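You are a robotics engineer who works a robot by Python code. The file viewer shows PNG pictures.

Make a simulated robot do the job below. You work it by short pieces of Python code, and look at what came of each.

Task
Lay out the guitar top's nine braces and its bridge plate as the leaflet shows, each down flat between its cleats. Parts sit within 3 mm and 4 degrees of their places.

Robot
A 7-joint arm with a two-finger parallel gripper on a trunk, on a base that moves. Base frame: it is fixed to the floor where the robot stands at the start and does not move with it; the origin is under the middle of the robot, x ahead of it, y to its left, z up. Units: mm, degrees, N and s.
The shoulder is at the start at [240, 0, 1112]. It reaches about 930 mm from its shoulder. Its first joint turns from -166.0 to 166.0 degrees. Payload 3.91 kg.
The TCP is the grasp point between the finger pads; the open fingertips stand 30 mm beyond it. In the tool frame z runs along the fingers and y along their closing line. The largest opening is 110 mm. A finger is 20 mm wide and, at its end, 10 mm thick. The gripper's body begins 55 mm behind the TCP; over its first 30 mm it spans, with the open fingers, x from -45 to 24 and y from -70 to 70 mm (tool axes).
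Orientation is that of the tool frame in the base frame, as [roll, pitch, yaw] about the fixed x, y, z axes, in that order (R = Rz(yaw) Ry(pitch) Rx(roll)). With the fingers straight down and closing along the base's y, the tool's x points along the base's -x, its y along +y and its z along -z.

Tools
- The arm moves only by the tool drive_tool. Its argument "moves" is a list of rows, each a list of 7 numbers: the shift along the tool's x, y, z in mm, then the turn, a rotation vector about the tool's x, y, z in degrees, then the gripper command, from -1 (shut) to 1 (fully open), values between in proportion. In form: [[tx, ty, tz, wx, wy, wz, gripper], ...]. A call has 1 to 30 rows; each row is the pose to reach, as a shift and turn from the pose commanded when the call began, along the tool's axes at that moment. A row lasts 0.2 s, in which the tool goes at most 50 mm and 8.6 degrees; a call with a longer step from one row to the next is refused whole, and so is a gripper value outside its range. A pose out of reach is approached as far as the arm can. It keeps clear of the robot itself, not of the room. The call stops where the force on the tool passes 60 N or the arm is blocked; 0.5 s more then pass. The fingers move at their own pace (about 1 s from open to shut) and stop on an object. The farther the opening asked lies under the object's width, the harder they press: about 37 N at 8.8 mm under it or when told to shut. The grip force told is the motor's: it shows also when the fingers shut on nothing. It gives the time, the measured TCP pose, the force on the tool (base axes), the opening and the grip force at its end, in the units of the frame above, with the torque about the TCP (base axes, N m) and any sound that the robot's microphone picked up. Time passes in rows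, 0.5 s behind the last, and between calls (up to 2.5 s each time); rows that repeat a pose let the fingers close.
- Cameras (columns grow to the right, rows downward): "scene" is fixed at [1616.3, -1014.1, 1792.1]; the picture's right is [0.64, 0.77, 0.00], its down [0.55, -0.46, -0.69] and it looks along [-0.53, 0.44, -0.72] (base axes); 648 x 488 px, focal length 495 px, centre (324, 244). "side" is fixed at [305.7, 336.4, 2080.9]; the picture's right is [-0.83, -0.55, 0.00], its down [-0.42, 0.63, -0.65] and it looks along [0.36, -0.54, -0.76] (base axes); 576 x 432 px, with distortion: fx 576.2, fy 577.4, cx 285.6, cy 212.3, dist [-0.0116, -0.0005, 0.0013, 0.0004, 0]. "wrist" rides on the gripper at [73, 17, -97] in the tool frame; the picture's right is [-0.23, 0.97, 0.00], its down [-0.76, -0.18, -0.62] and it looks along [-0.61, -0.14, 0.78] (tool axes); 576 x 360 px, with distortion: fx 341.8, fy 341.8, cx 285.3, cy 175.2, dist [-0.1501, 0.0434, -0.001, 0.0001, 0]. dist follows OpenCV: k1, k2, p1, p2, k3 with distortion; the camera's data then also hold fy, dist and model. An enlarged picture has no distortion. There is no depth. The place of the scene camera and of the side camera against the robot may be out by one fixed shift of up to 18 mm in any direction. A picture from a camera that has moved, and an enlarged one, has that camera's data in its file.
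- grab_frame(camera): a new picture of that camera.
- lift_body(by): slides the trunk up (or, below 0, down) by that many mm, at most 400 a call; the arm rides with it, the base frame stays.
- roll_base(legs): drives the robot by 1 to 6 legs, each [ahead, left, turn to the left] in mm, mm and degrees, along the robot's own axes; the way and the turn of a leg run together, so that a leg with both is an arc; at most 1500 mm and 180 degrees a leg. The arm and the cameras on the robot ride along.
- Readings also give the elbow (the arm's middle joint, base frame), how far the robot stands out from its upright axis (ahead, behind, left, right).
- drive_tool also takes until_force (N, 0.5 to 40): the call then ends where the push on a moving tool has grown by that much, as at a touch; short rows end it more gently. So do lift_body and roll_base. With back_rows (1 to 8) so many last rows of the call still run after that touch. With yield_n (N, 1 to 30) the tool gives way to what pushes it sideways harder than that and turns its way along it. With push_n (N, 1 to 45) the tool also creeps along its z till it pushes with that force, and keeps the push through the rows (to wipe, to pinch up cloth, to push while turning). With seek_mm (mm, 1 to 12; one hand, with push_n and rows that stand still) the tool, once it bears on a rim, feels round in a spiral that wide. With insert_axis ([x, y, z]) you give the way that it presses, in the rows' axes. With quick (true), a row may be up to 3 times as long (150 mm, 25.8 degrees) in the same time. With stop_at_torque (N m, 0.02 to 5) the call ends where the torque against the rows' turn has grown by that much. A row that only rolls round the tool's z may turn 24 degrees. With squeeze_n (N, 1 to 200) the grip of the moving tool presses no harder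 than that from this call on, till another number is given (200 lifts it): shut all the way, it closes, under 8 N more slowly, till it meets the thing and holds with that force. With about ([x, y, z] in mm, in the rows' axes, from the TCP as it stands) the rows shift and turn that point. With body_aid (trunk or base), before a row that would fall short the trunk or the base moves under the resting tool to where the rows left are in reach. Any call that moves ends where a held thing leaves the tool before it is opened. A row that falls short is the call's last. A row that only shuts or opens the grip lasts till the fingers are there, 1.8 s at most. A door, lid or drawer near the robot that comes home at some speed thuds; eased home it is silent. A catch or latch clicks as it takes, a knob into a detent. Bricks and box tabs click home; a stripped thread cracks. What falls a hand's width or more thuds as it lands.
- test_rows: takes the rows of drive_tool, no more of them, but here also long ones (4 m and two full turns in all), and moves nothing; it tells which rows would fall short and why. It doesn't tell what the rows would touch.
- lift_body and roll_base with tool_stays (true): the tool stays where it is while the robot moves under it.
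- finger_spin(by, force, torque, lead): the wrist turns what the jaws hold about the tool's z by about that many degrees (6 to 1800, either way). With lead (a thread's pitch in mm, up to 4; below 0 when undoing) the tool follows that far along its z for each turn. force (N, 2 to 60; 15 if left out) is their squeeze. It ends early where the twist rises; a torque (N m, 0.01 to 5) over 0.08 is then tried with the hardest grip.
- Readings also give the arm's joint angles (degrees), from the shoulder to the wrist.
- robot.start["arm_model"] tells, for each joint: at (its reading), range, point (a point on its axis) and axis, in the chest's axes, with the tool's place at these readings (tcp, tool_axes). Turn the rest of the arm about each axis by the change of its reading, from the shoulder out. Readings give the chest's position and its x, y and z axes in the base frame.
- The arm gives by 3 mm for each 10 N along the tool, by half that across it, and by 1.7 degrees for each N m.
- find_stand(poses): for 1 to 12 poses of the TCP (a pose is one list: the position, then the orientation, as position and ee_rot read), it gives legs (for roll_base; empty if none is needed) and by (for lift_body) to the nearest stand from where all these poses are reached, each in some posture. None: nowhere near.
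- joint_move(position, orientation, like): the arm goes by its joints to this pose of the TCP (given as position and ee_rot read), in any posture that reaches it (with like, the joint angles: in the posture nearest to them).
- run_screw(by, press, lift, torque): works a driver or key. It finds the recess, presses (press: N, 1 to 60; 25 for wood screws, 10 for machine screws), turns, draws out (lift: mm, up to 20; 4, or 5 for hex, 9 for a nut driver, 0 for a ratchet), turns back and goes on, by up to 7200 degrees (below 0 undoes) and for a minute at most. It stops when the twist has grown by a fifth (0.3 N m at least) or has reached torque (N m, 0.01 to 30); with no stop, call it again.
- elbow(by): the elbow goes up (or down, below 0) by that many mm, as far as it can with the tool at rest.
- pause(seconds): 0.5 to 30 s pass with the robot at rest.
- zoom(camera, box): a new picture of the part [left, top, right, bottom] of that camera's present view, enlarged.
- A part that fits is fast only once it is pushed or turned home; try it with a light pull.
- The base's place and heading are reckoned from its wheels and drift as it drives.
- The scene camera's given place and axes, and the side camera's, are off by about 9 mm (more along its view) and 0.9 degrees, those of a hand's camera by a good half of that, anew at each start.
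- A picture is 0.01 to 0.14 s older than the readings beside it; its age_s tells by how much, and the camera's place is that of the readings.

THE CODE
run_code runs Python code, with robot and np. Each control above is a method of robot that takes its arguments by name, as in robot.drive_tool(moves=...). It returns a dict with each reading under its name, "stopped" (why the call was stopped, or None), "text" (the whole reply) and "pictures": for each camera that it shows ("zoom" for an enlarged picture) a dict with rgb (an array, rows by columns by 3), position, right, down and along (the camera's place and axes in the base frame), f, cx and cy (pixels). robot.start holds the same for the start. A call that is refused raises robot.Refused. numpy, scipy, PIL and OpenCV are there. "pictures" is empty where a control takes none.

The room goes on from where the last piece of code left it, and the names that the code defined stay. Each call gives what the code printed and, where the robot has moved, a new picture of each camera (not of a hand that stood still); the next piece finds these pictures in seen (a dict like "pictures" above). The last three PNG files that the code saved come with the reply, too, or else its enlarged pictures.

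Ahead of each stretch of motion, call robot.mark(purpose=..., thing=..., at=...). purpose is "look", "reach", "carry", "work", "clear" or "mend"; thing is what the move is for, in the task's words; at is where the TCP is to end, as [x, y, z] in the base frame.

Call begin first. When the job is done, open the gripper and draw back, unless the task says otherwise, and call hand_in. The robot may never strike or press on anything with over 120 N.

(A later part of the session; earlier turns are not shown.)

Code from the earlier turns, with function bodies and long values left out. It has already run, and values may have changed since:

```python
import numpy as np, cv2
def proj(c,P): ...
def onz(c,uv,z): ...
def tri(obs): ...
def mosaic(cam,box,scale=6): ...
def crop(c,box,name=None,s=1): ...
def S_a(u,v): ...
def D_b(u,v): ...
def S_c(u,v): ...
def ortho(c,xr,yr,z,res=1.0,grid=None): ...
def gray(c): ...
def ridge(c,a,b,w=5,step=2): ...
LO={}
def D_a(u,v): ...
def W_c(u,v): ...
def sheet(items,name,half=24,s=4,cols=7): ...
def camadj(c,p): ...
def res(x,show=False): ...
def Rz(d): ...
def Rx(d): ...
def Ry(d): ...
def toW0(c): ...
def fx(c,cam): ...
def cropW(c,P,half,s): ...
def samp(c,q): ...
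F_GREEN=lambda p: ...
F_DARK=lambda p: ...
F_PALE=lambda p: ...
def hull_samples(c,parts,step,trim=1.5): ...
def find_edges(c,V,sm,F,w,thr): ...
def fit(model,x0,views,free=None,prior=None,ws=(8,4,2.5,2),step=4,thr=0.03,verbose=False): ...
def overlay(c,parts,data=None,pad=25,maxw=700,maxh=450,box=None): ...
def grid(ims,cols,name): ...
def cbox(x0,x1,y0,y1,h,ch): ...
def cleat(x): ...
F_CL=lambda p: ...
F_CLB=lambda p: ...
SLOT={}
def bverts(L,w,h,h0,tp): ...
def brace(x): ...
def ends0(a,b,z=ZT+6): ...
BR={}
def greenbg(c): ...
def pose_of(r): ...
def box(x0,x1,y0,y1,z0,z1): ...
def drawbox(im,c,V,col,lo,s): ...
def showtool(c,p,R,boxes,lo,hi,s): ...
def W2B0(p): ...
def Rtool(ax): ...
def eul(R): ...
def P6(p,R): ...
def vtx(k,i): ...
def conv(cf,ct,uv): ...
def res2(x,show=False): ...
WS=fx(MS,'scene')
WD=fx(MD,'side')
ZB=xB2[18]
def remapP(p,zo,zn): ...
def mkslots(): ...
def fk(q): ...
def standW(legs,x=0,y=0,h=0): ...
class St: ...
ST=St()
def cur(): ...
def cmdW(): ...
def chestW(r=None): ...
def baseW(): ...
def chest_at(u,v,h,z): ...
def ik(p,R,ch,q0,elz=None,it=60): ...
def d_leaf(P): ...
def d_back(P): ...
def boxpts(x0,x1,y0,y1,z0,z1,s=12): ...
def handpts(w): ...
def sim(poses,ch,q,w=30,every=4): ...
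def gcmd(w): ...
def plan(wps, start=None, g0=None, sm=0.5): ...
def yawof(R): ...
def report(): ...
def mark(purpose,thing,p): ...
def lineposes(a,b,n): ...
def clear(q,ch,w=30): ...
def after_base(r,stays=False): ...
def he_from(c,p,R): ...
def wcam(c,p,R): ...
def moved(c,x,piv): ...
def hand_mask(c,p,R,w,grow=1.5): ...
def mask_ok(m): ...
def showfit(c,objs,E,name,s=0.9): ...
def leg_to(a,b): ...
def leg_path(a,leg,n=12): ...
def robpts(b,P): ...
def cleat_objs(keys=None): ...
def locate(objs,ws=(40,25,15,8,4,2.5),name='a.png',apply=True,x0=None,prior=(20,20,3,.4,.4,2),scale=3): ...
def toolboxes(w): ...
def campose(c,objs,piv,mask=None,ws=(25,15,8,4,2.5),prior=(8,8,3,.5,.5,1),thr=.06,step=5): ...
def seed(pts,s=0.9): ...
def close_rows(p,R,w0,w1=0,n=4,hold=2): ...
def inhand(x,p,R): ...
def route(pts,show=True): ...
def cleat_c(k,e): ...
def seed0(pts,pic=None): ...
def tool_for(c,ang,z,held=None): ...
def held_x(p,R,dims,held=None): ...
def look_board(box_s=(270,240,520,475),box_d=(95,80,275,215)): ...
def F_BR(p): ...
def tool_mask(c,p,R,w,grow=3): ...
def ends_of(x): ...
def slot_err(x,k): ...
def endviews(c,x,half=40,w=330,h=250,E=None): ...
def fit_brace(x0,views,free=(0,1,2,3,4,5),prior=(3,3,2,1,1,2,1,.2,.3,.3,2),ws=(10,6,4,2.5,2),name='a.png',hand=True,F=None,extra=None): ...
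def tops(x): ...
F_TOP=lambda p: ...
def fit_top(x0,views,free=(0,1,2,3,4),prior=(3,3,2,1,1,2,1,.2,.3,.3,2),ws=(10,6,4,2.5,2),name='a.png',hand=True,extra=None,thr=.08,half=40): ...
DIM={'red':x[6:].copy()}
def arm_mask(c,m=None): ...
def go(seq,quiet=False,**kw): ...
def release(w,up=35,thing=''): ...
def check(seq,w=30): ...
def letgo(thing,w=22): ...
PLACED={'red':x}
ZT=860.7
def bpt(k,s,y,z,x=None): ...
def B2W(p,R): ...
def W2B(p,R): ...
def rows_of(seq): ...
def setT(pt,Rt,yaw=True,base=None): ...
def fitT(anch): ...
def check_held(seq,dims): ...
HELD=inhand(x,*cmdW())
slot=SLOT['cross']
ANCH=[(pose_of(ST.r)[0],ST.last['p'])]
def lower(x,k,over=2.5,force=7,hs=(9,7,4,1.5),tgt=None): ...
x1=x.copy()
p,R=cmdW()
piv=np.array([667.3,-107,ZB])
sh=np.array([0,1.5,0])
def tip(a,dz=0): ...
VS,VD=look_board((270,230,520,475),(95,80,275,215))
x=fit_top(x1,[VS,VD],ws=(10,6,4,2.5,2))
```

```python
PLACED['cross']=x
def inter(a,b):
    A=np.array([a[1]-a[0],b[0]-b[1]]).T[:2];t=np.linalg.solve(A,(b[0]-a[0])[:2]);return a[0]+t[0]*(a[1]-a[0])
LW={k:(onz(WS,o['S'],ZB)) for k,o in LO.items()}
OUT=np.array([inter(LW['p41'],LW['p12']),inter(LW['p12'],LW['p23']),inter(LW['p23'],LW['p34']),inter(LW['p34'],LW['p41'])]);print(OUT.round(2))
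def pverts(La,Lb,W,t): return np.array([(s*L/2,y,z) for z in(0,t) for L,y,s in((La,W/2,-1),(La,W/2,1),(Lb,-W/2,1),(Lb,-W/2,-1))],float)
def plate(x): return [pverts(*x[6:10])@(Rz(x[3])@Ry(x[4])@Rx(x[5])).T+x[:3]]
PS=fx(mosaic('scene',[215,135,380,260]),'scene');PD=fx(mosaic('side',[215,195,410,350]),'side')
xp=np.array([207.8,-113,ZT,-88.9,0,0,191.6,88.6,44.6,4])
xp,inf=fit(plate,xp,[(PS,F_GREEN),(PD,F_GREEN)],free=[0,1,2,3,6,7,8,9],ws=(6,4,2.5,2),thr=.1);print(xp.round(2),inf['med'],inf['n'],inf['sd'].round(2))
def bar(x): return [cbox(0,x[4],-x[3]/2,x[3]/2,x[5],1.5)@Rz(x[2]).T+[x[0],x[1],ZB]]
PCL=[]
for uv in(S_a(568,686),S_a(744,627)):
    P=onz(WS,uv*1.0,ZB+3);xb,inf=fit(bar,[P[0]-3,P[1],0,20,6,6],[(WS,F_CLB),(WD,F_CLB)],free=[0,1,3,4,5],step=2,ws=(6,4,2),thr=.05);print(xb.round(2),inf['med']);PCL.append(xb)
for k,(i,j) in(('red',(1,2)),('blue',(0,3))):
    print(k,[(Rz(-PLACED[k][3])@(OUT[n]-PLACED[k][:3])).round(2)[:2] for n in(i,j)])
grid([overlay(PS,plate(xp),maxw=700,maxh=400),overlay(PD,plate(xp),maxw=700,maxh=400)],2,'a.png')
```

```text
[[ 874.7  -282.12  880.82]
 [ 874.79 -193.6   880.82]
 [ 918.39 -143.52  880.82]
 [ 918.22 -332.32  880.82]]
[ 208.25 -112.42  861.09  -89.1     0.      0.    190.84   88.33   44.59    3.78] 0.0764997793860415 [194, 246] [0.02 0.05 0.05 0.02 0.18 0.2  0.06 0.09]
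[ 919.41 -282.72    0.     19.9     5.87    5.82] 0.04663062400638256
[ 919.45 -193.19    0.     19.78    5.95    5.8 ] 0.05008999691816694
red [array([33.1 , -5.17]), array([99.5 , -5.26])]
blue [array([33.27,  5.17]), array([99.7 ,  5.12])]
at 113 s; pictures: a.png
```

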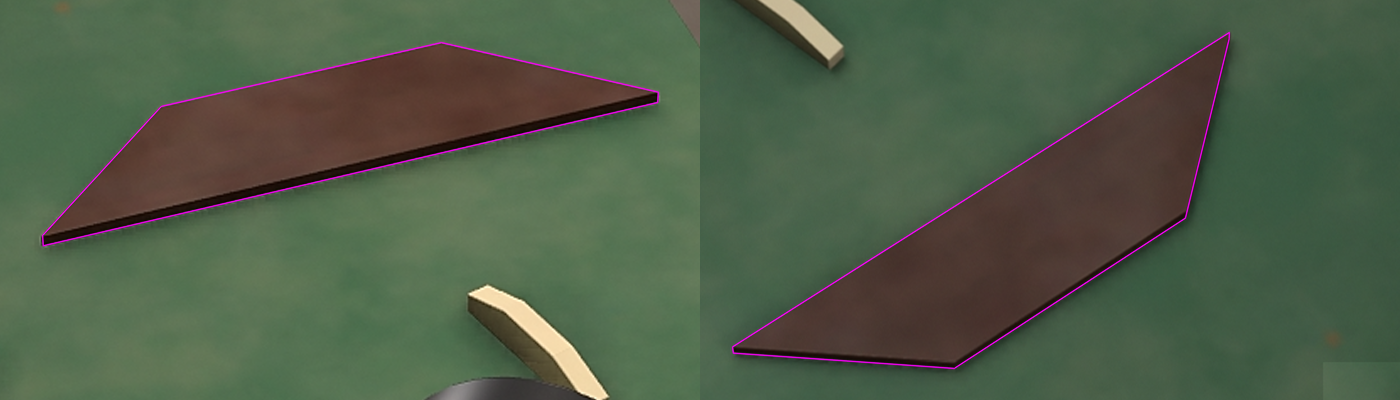

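```python
PL=xp.copy();PL[2]=ZT;PL[9]=4.0
SLOT['plate']=dict(c=np.array([896.5,-237.9]),ang=-90.05,L=190.8)
r=letgo('cross brace',26);print(r['width'],r['stopped'])
p,R=cmdW();pg=np.array([PL[0],PL[1],ZT+30.5]);Rg=Rtool(PL[3])
seq=plan([(p+[0,0,45],R,None,130),((420,-225,970),Rg,gcmd(45),230),(pg+[15,-8,52],Rg,gcmd(60),230),(pg+[0,0,25],Rg,None,110)]);check(seq,60)
mark('reach','bridge plate',pg)
r=go(seq)
cc=locate([(plate(PL),F_GREEN)],ws=(30,18,10,5,2.5),apply=False,prior=(4,4,1.5,.15,.15,.5),name='a.png')
p,R=ST.last['p'],ST.last['R'];print('tool seen',p.round(2),yawof(R).round(2),'cmd',cmdW()[0].round(2),yawof(cmdW()[1]).round(2))
PS=fx(mosaic('scene',[270,110,380,200]),'scene');PD=fx(mosaic('side',[220,250,320,345]),'side')
def around(c,P,h): uv=proj(c,P);return uv-h,uv+h
grid([showtool(c,p,R,toolboxes(60),*around(c,p+[0,0,-25],np.array([130,100])),2.5) for c in(PS,PD)],2,'b.png')
```

```text
25.7 None
rows 16 clear {'upper': [196, 416], 'fore': [203, 423], 'hand': [128, 384]} ik err 0.0 q end [ -10.   90.   97.  128.   95.   85. -121.] q range [ -89.   90.   90.  128.   87.   85. -121.] [-10.  93.  97. 136.  95.  88. -41.] | every row is in reach
t 118.4 stopped None | W [ 207.6 -112.1  914.1] yaw -89.03 z-axis [-0.2 -0.1] | err [-0.6  0.3 -2.1] [-0.1   0.2   0.07]
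  F [1.1, 0.9, -0.5] T [0.02, -0.02, 0.0] w 59.8 gf 0.0 q [-10.3, 90.1, 97.0, 128.0, 94.4, 84.3, -120.5] elbowW [ 538. -258. 1156.] chest z 1161.7 base [520.8 340.5 -91.5]
  >> joints allow a turn about the tool's z of: [290.0, -50.0]
seen-read: dp [1.85 5.29 1.62] dr [-0.22 -0.02 -0.12] n 341 med 0.18
tool seen [ 209.49 -106.79  915.72] -89.15 cmd [ 208.25 -112.42  916.2 ] -89.1
at 118 s; pictures: scene, wrist, side, a.png, b.png
```

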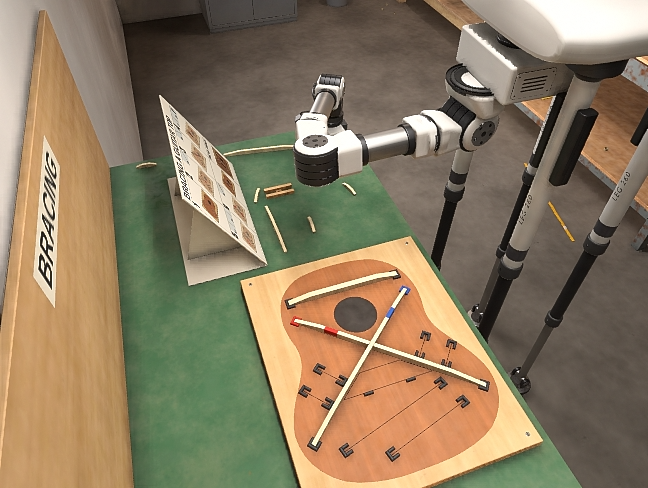

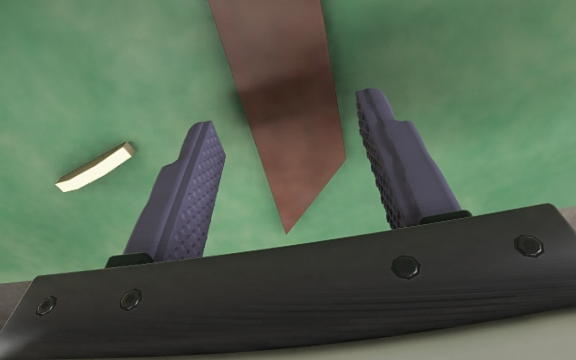

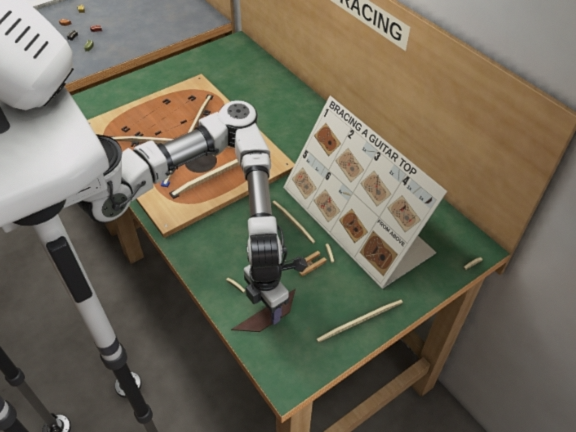

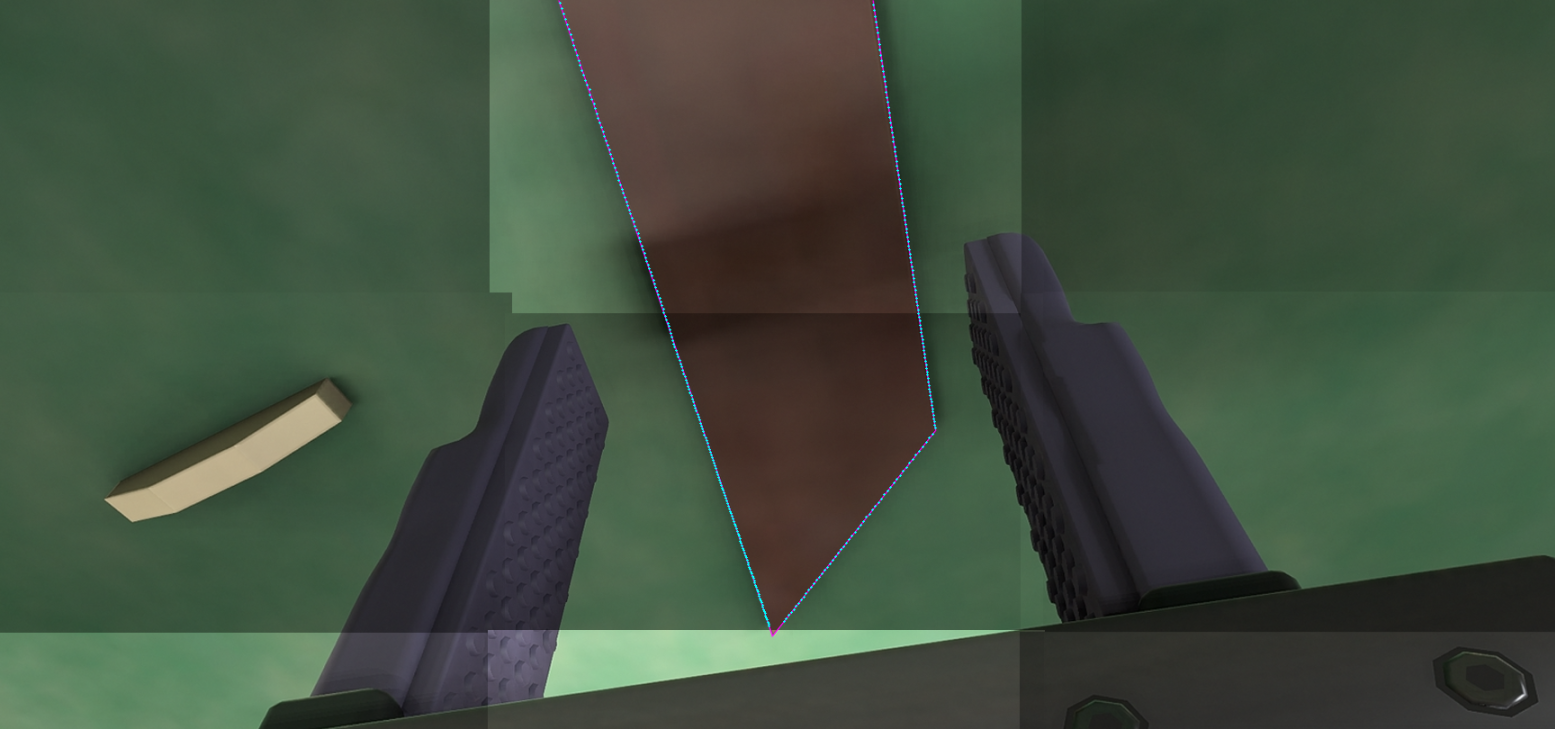

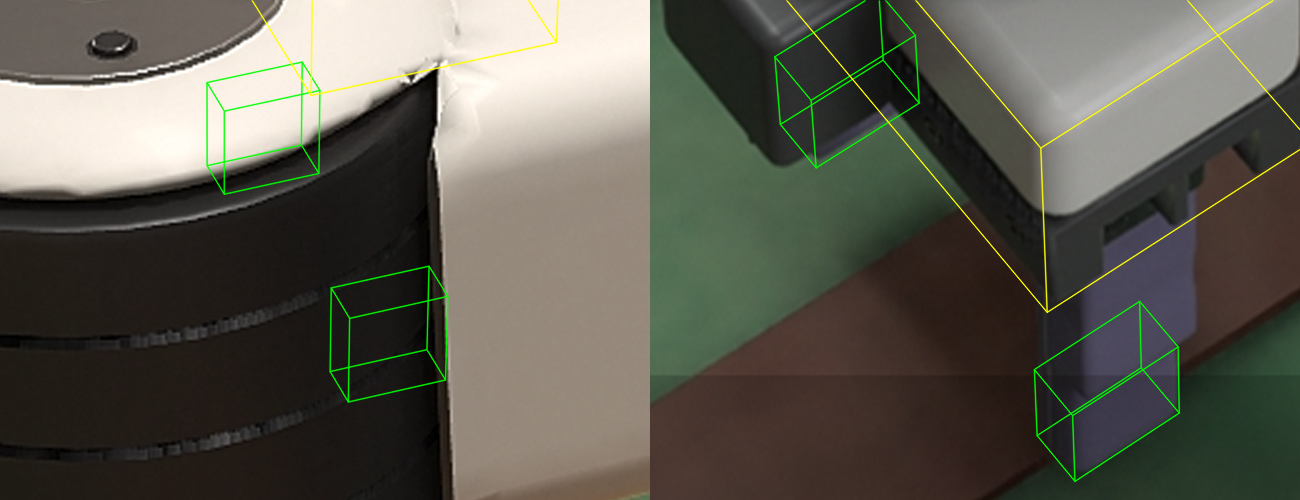

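```python
ANCH.append((ST.cmd[0].copy(),ST.last['p'].copy()));fitT(ANCH);setT(ST.last['p'],None,yaw=False,base=ST.cmd)
Rg=Rz(PL[3]-yawof(ST.last['R']))@cmdW()[1];pg=np.array([PL[0],PL[1],0.])
r=go([(pg+[0,0,z],Rg,gcmd(54)) for z in(908,902,897,893,891,889,887.5)],until_force=3)
```

```text
yaw change -0.41
resid [[0.6, 0.2], [-0.3, -0.3], [-0.3, 0.1]]
t 120.5 stopped stopped in row 7: the force on the tool changed by as much as was asked; the commanded pose now lies on the row's line, as far along as the tool got | W [ 208.5 -111.9  889.6] yaw -89.44 z-axis [-0.1 -0.2] | err [ 0.3  0.6 -0. ] [-0.2   0.1   0.03]
  F [-0.4, 0.0, 0.0] T [-0.02, 0.0, -0.01] w 53.7 gf 0.0 q [-10.1, 88.5, 100.2, 126.4, 97.5, 82.6, -119.6] elbowW [ 540. -250. 1144.] chest z 1161.7 base [525.3 343.9 -91.9]
  >> joints allow a turn about the tool's z of: [290.0, -50.0]
  >> stopped in row 7: the force on the tool changed by as much as was asked; the commanded pose now lies on the row's line, as far along as the tool got
at 121 s; pictures: scene, wrist, side
```

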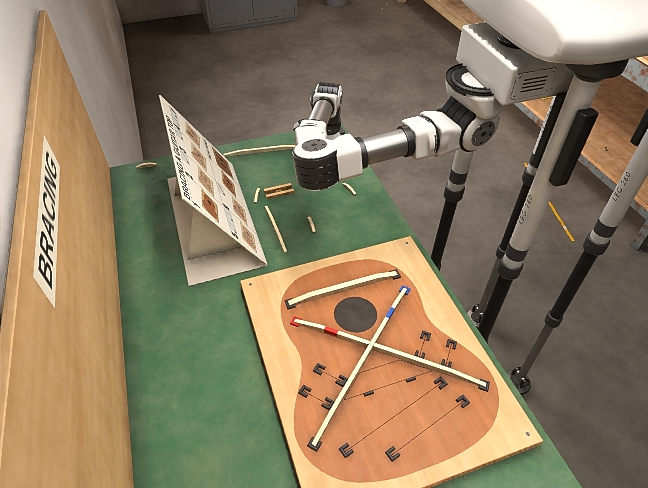

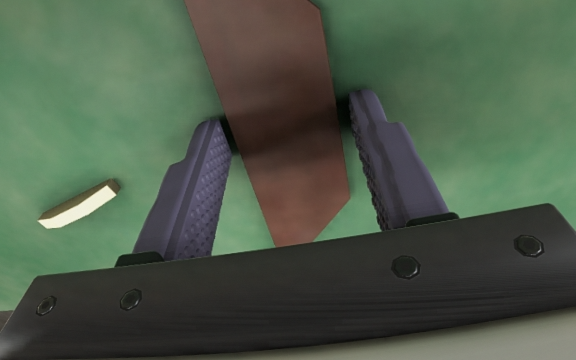

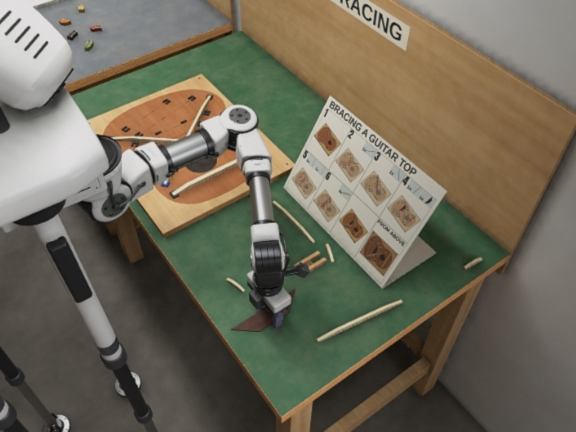

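```python
p,R=cmdW()
r=go([(p,R,gcmd(46)),(p,R,gcmd(38)),(p,R,gcmd(38)),(p,R,gcmd(38)),(p,R,gcmd(38))])
M=mosaic('wrist',[170,0,420,260],scale=4);crop(M,[0,0,1000,1040],'a.png',.9)
PD=fx(mosaic('side',[220,270,320,345]),'side');crop(PD,[0,0,600,450],'b.png',2)
```

```text
t 122.2 stopped None | W [ 208.5 -111.9  889.6] yaw -89.44 z-axis [-0.1 -0.2] | err [ 0.3  0.6 -0. ] [-0.2   0.1   0.03]
  F [0.2, 0.2, 1.1] T [-0.03, 0.04, 0.0] w 43.8 gf 22.9 q [-10.1, 88.6, 100.2, 126.4, 97.5, 82.6, -119.6] elbowW [ 540. -250. 1144.] chest z 1161.7 base [525.3 343.9 -91.9]
  >> mean force: [0.14, -0.05, 0.23]
  >> joints allow a turn about the tool's z of: [290.0, -50.0]
at 122 s; pictures: scene, wrist, side, a.png, b.png
```

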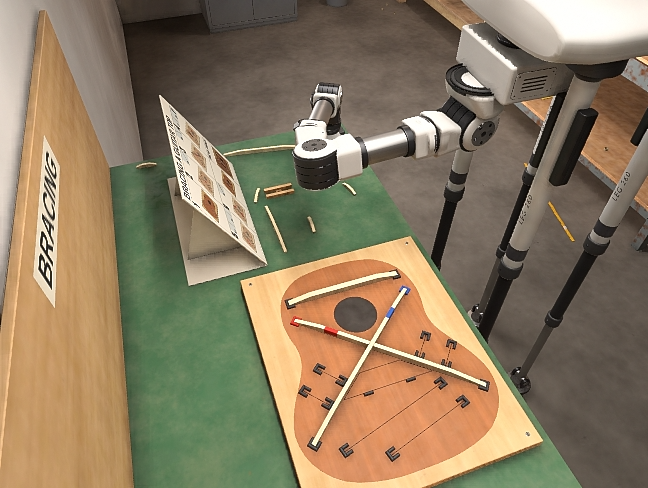

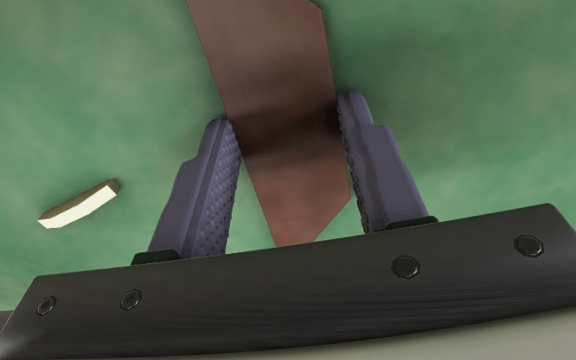

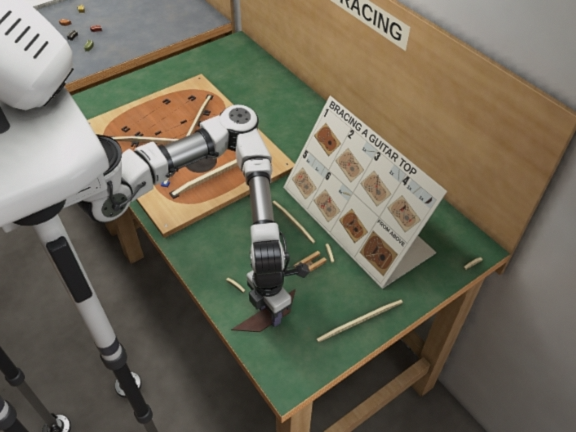

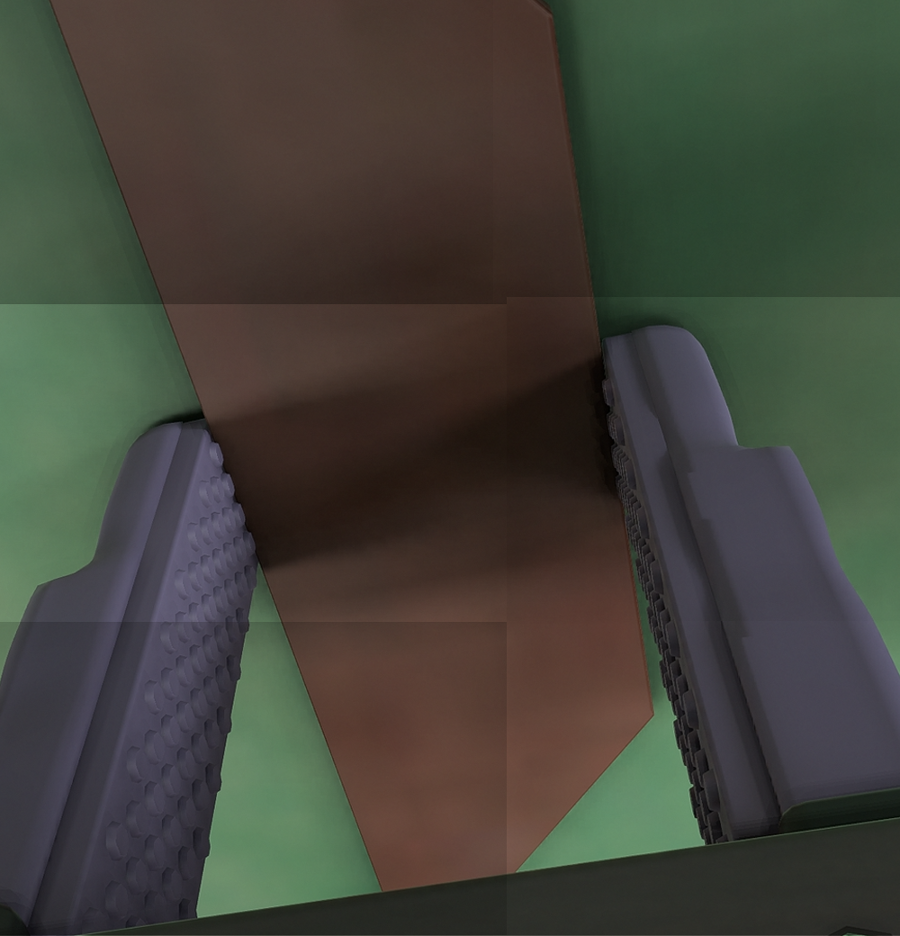

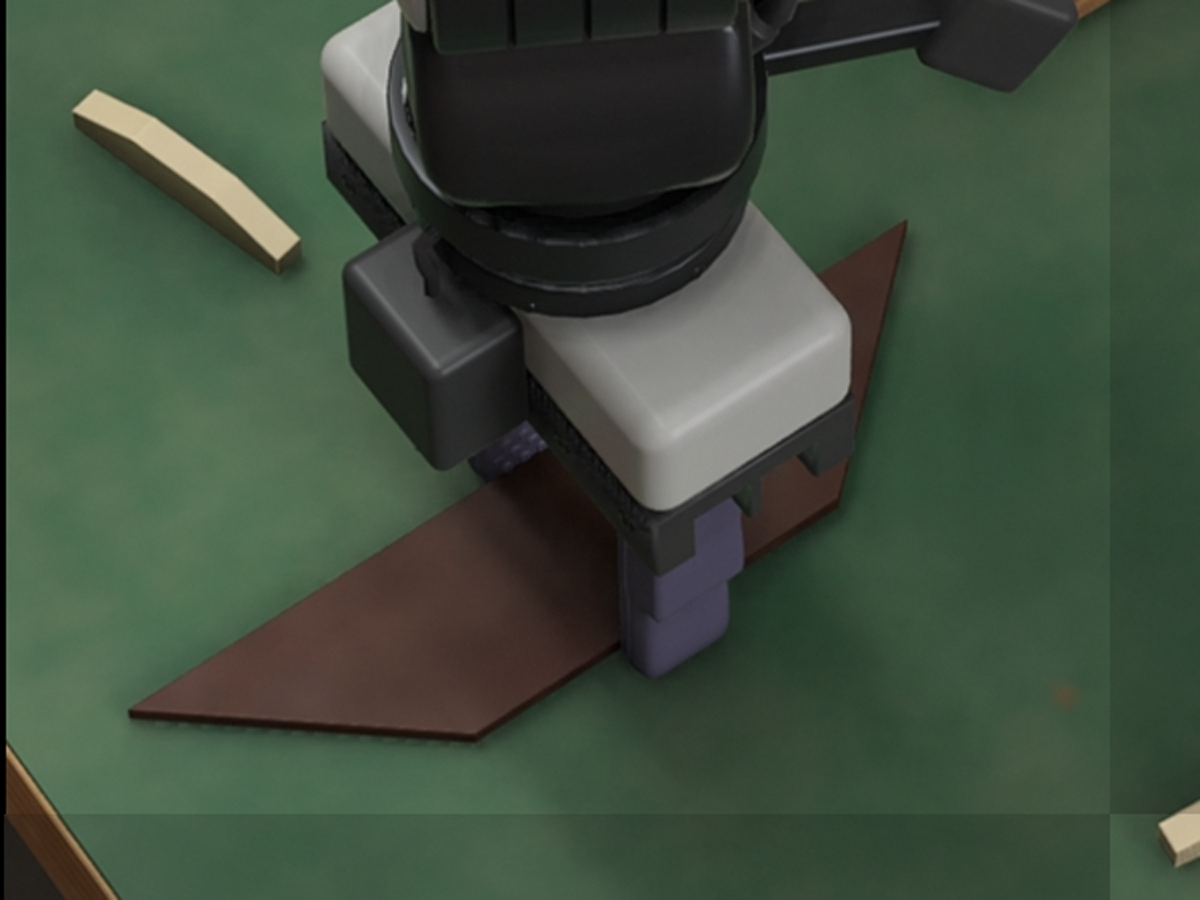

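```python
msk=arm_mask(PD,tool_mask(PD,*cur(),44))
xp,inf=fit(plate,PL,[(PD,F_GREEN,mask_ok(msk))],free=[0,1,3],ws=(4,2),thr=.1);print(xp.round(2),inf['med'],inf['n'])
HELD=inhand(xp,*cmdW());print(HELD[0].round(2));DIM['plate']=PL[6:].copy();slot=SLOT['plate']
ph,Rh=tool_for(slot['c'],slot['ang'],ZB+21);p,R=cmdW()
seq=plan([(p+[0,0,45],R,None,100),((430,-230,965),R,None,220),(ph+[-25,0,40],Rh,None,220),(ph,Rh,None,90)]);check(seq,44)
mark('carry','bridge plate',ph-[0,0,21])
r=go(seq)
VS,VD=look_board((310,320,470,440),(115,95,225,175))
xh=held_x(*cmdW(),DIM['plate'])
grid([overlay(VS,plate(xh),maxw=760,maxh=520,pad=40),overlay(VD,plate(xh),maxw=760,maxh=520,pad=40)],2,'a.png')
```

```text
[ 207.91 -112.62  860.7   -89.22    0.      0.    190.84   88.33   44.59    4.  ] 0.07292553850361415 [132]
[ 0.19  0.34 28.9 ]
rows 24 clear {'upper': [193, 418], 'fore': [200, 425], 'hand': [133, 389]} ik err 0.0 q end [-101.   90.   94.  101.   91.   86.   -3.] q range [-101.   89.   90.  101.   87.   83. -120.] [-10.  95. 100. 136.  97.  89.  -3.] | every row is in reach
t 127.4 stopped None | W [ 896.9 -237.6  931.1] yaw -89.94 z-axis [ 0.2 -0.2] | err [0.1 0.1 0.4] [-0.2  -0.2   0.36]
  F [-0.3, 0.0, -0.4] T [-0.02, -0.01, -0.02] w 43.8 gf 23.4 q [-100.4, 90.1, 93.7, 101.2, 90.7, 86.1, -2.8] elbowW [ 887.  126. 1156.] chest z 1161.5 base [525.3 343.9 -91.9]
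  >> joints allow a turn about the tool's z of: [170.0, -170.0]
at 127 s; pictures: scene, wrist, side, a.png
```

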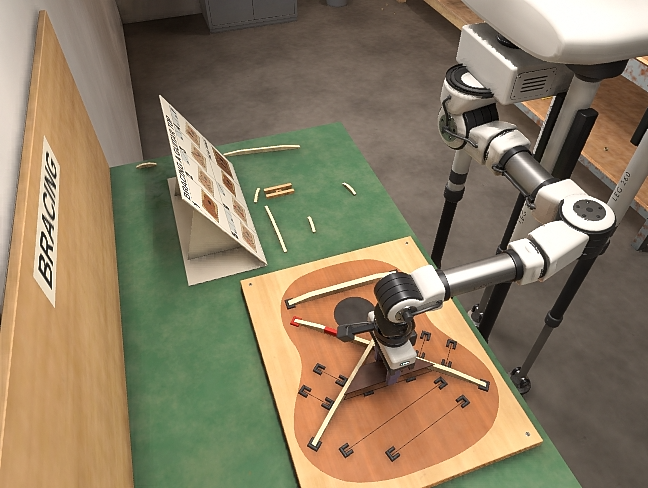

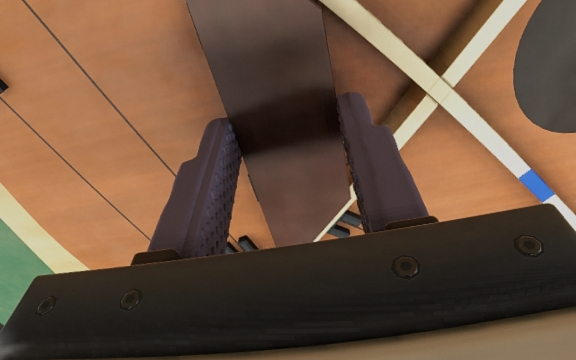

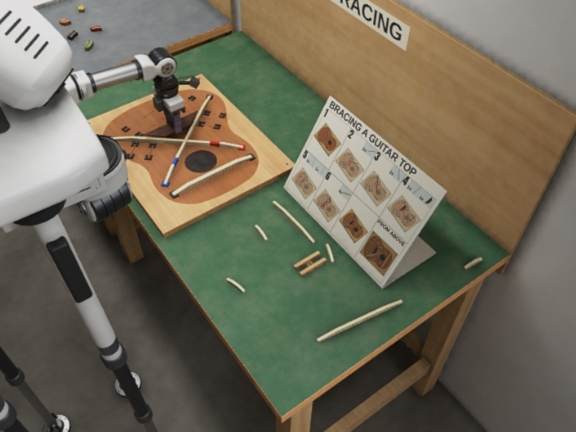

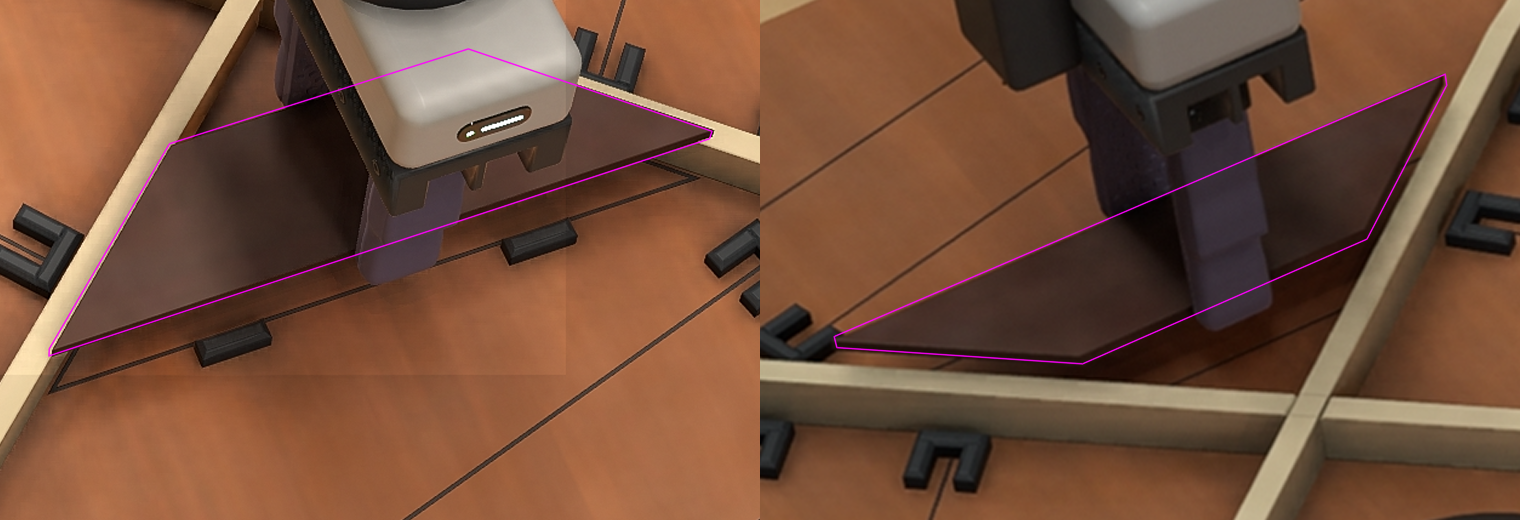

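```python
F_PL=lambda p:-np.log(p[...,0]+p[...,1]+30)
def fit_plate(x0,views,free=(0,1,2,3,4,5),hand=True,name='a.png',ws=(5,3,2),extra=None,thr=.12):
    vs=[]
    for c in views:
        m=arm_mask(c,tool_mask(c,*cur(),ST.r['width'])) if hand else np.zeros(c['rgb'].shape[:2],np.uint8)
        for V in (extra or []): cv2.fillConvexPoly(m,cv2.convexHull(proj(c,V).astype(np.int32)),1)
        vs.append((c,F_PL,mask_ok(m)))
    x,inf=fit(plate,x0,vs,free=list(free),prior=[3,3,3,1,1,1,1,1,1,.5],ws=ws,thr=thr);print(x.round(2),round(inf['med'],2),inf['n'],inf['sd'].round(2))
    print('  plate off by',(x[:2]-SLOT['plate']['c']).round(2),'yaw',round(x[3]-SLOT['plate']['ang'],2),'corner heights',(plate(x)[0][:4,2]-ZB).round(2))
    if name: grid([overlay(c,plate(x),d[2],maxw=760,maxh=520,pad=40) for c,d in zip(views,inf['data'])],2,name)
    return x
x=fit_plate(xh,[VS,VD],free=(0,1,2,3,4,5,9))
```

```text
[ 896.46 -237.36  901.5   -89.77   -0.08    0.31  190.84   88.33   44.59    3.95] 0.1 [195, 105] [0.02 0.04 0.06 0.02 0.03 0.15 0.05]
  plate off by [-0.04  0.54] yaw 0.28 corner heights [20.67 20.94 20.63 20.5 ]
at 127 s; pictures: a.png
```

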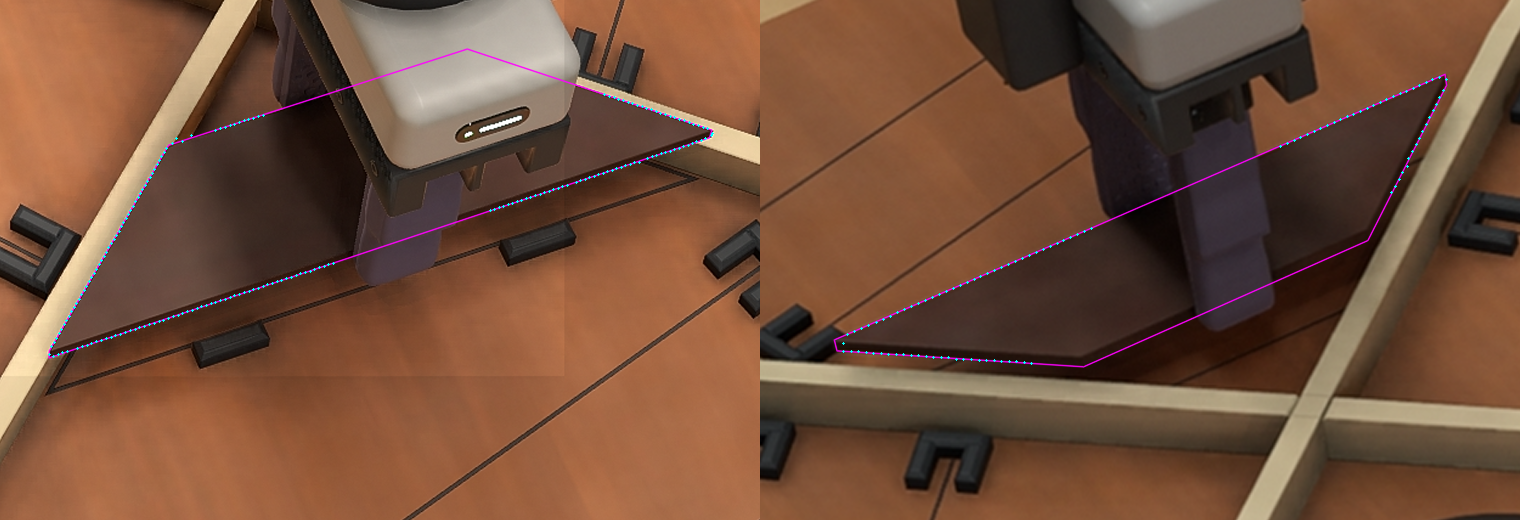

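```python
HELD=inhand(x,*cmdW());c0=slot['c']
seq=[(*tool_for(c0+[du,0],slot['ang'],ZB+h),ST.g) for du,h in((.5,18),(.5,14),(.3,10),(0,7.5))]
r=go(seq,until_force=4)
VS,VD=look_board((310,320,470,440),(115,95,225,175))
x=fit_plate(held_x(*cmdW(),x[6:]),[VS,VD],extra=None)
```

```text
t 128.7 stopped None | W [ 896.9 -236.7  917. ] yaw -90.74 z-axis [-0.4  -0.19] | err [-0.1  1.6 -0.5] [-0.28  0.09 -0.16]
  F [-0.7, 0.3, 0.5] T [0.01, 0.01, 0.02] w 43.8 gf 23.2 q [-100.2, 89.1, 94.8, 100.5, 91.4, 85.3, -2.0] elbowW [ 886.  121. 1152.] chest z 1161.5 base [525.3 343.9 -91.9]
  >> joints allow a turn about the tool's z of: [170.0, -170.0]
[ 896.67 -240.28  888.12  -90.25    0.08   -0.51  190.84   88.33   44.59    3.95] 0.1 [147, 65] [0.02 0.05 0.09 0.02 0.03 0.24]
  plate off by [ 0.17 -2.38] yaw -0.2 corner heights [7.24 6.96 7.43 7.56]
at 129 s; pictures: scene, wrist, side, a.png
```

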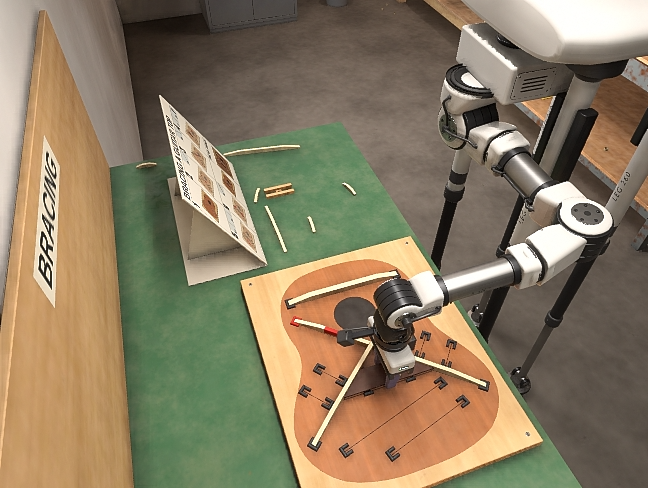

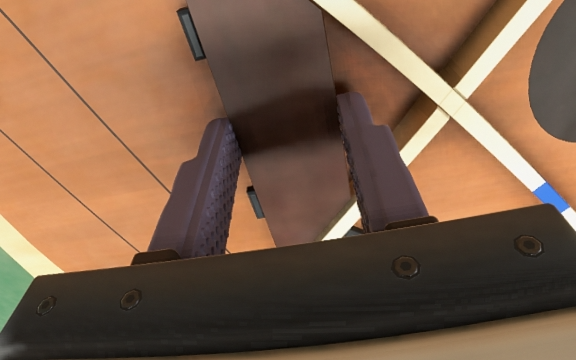

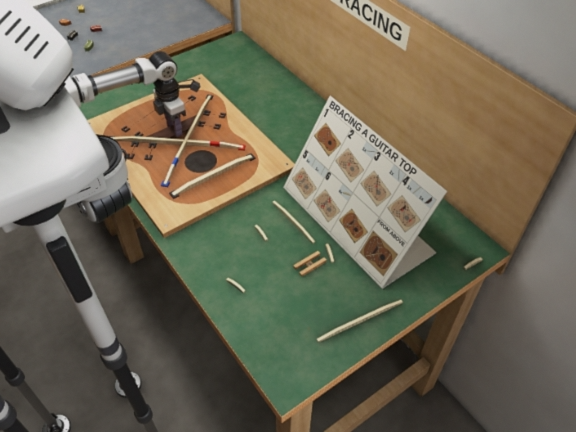

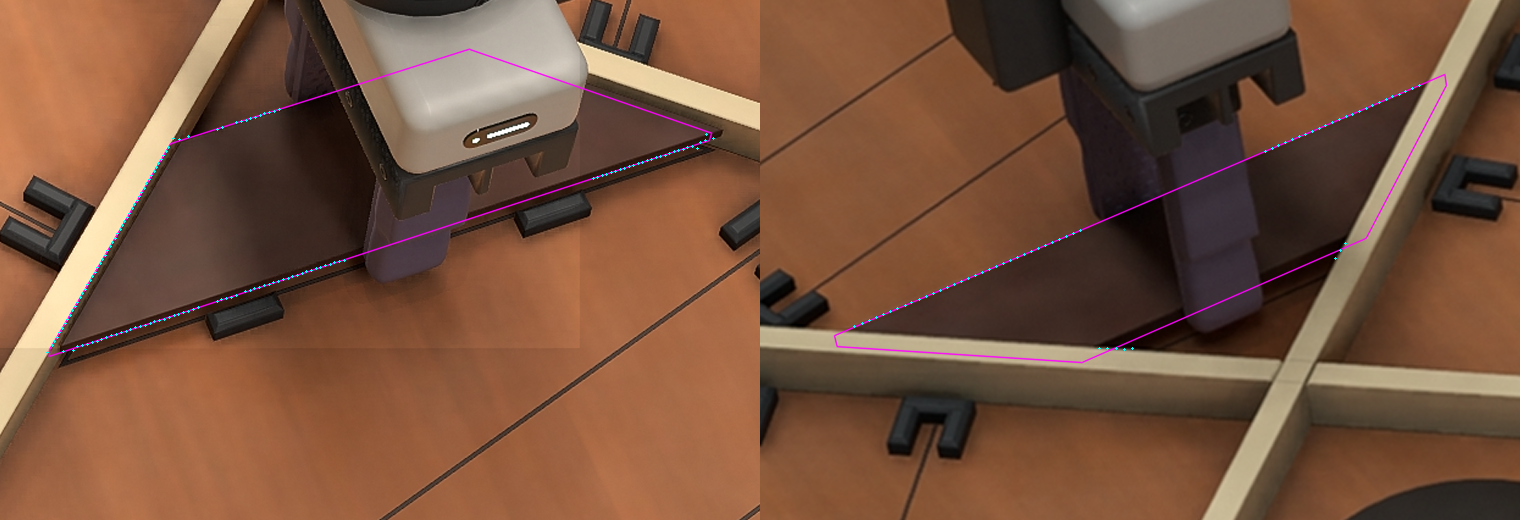

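```python
p,R=cmdW();h=x[2]-ZB
r=go([(p+[-.1,0,z-h],R,ST.g) for z in(4.5,2,0,-1.5,-3)],until_force=5)
VS,VD=look_board((310,320,470,440),(115,95,225,175))
x1=x.copy();x1[:3]=[896.6,-237.6,ZB];x1[4:6]=0
grid([overlay(VS,plate(x1),maxw=760,maxh=520,pad=40),overlay(VD,plate(x1),maxw=760,maxh=520,pad=40)],2,'a.png')
M=mosaic('wrist',[150,0,420,260],scale=4);crop(M,[0,0,1080,1040],'b.png',.8)
```

```text
t 129.9 stopped None | W [ 897.8 -236.6  910.7] yaw -90.44 z-axis [-0.2 -0.3] | err [0.9 1.6 3.5] [-0.38 -0.11  0.14]
  F [0.7, 1.2, 4.1] T [0.03, -0.07, -0.01] w 43.8 gf 22.6 q [-100.1, 88.6, 95.6, 100.5, 92.2, 84.6, -2.1] elbowW [ 885.  122. 1148.] chest z 1161.7 base [525.2 343.9 -91.9]
  >> joints allow a turn about the tool's z of: [170.0, -170.0]
at 130 s; pictures: scene, wrist, side, a.png, b.png
```

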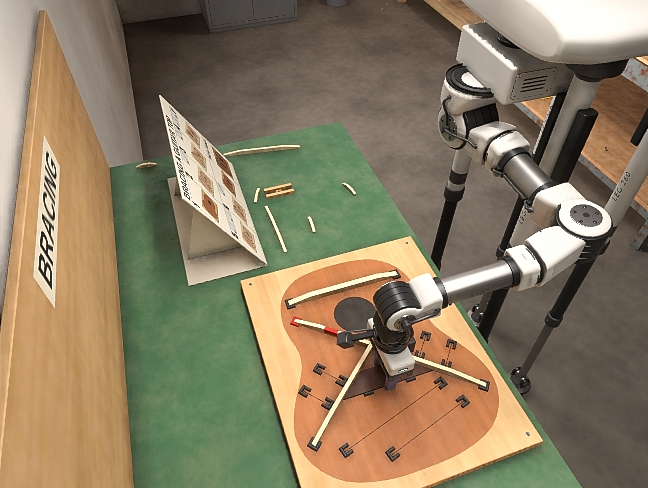

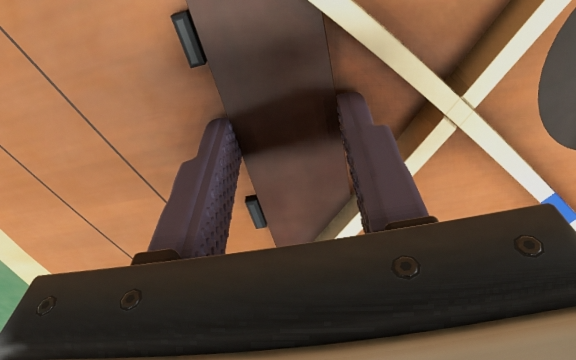

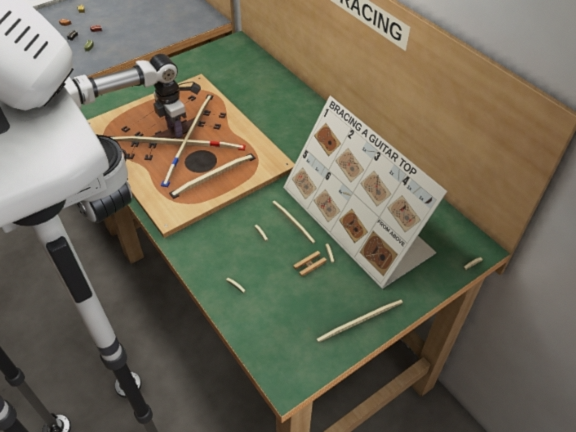

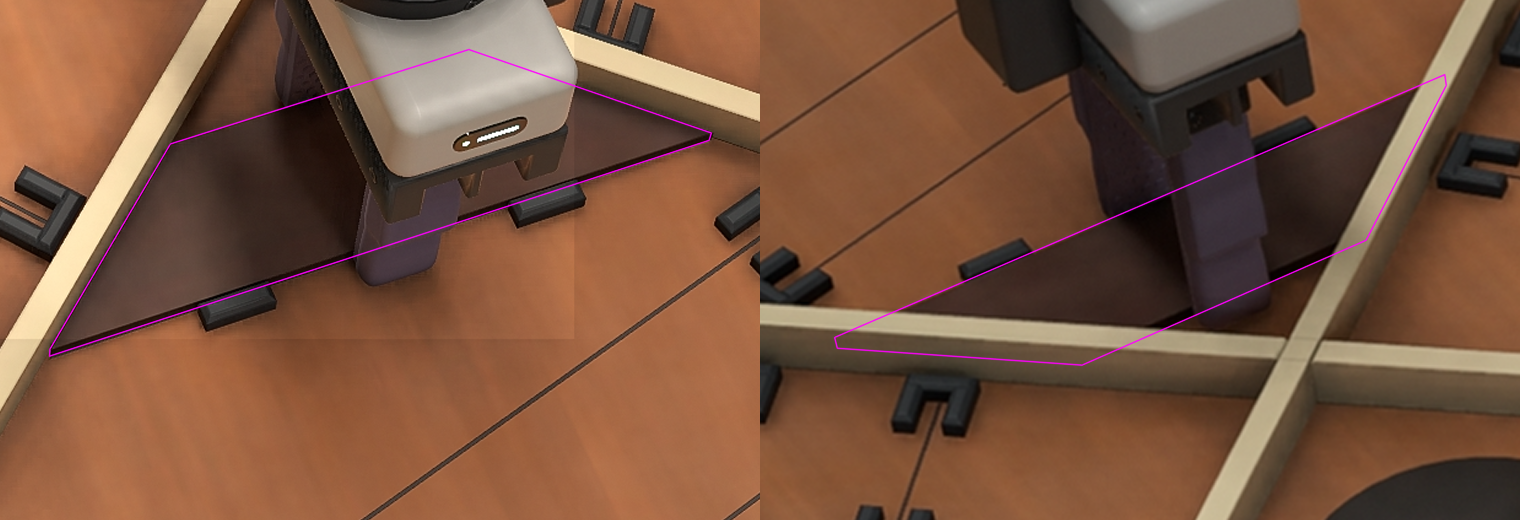

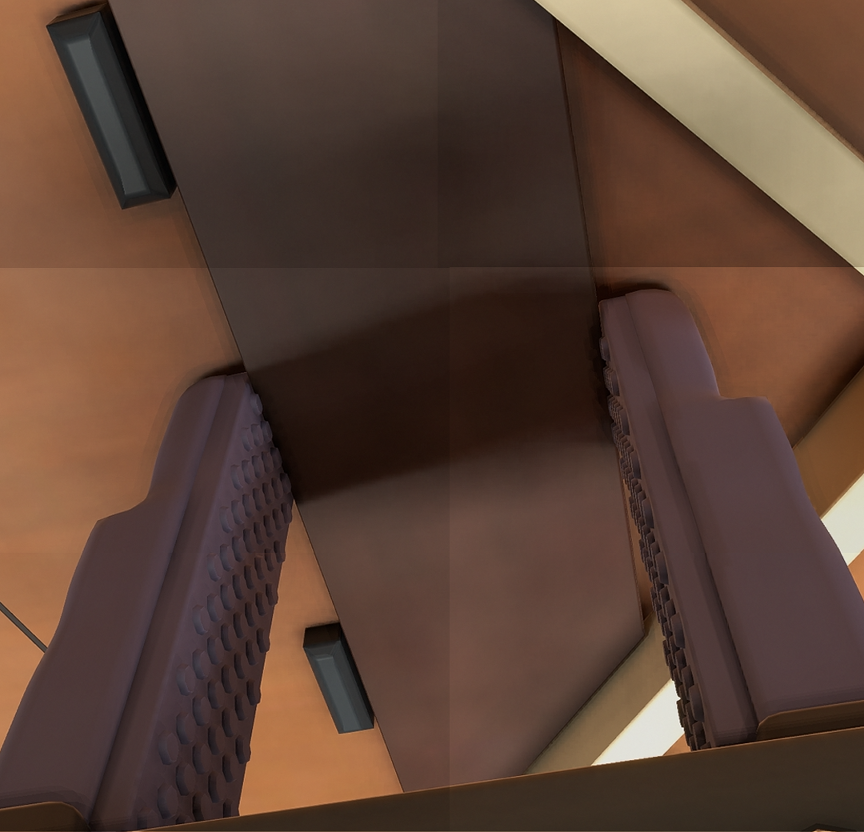

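```python
PLACED['plate']=x1
def look_parts(): return fx(mosaic('scene',[130,130,380,265]),'scene'),fx(mosaic('side',[215,190,495,360]),'side')
PS,PD=look_parts()
for k in('tone1','tone2','f1','f2','f3','f4'):
    old=BR[k].copy();BR[k]=fit_top(old,[PS,PD],free=(0,1,3,6,7,10),ws=(5,3,2),name=None);print('   ',k,'moved',(BR[k][:2]-old[:2]).round(1))
def go_pick(k,thing,yaw,via=(),w=24,hov=32,rise=45,w0=None,run=True):
    b=BR[k];p,R=cmdW();pg=np.array([b[0],b[1],ZT+33.5]);Rg=Rtool(yaw);wp=[(p+[0,0,rise],R,None,130)]
    pts=[p]+[np.array(v,float) for v in via]+[pg];L=np.cumsum([0]+[np.linalg.norm((b_-a_)[:2]) for a_,b_ in zip(pts[:-1],pts[1:])])
    dy=(yaw-yawof(R)+180)%360-180
    for i,v in enumerate(via): wp.append((v,Rtool(yawof(R)+dy*L[i+1]/L[-1]),gcmd(w),235))
    back=(pts[-2]-pg)[:2];back=back/np.linalg.norm(back)*18
    wp+=[(pg+[back[0],back[1],hov+32],Rg,gcmd(w),235),(pg+[0,0,hov],Rg,None,120)]
    seq=plan(wp);check(seq,w)
    if run: mark('reach',thing,pg);go(seq)
    return seq
seq=go_pick('tone1','long tone bar',BR['tone1'][3]-180,run=False)
```

```text
fit [  69.36 -280.03  860.7    81.16    0.      0.    235.32    7.07   13.91    6.     48.07] 0.21 [230, 292] [0.02 0.05 0.01 0.1  0.03 0.32]
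    tone1 moved [0.2 0. ]
fit [ 408.43 -330.18  860.7     1.3     0.      0.    179.53    7.05   14.32    6.     50.84] 0.11 [158, 178] [0.07 0.02 0.02 0.14 0.03 0.55]
    tone2 moved [0.4 0.4]
fit [ 426.87 -237.09  860.7    -3.75    0.      0.     57.8     7.04   12.03    6.     16.7 ] 0.11 [66, 79] [0.06 0.02 0.08 0.13 0.05 0.43]
    f1 moved [0.4 0.3]
fit [326.03 -92.32 860.7   14.73   0.     0.    57.76   7.12  11.53   6.    15.62] 0.12 [69, 92] [0.05 0.03 0.08 0.11 0.06 0.28]
    f2 moved [0.3 0.3]
fit [ 267.13 -344.33  860.7   -23.65    0.      0.     57.9     7.03   12.      6.     17.25] 0.09 [59, 80] [0.07 0.04 0.08 0.14 0.05 0.66]
    f3 moved [-0.2  0.7]
fit [  26.74 -623.18  860.7    85.56    0.      0.     57.64    7.14   11.76    6.     16.28] 0.11 [60, 85] [0.03 0.05 0.09 0.12 0.06 0.26]
    f4 moved [0.6 0.3]
rows 24 clear {'upper': [205, 419], 'fore': [176, 395], 'hand': [87, 347]} ik err 0.0 q end [  7.  89.  94.  81.  90.  86. -81.] q range [-100.   89.   91.   81.   88.   85.  -85.] [  7.  92.  95. 131.  92.  88.  -2.] | every row is in reach
at 130 s; pictures: scene, wrist, side, 879_zoom.png, 880_zoom.png, 881_zoom.png
```

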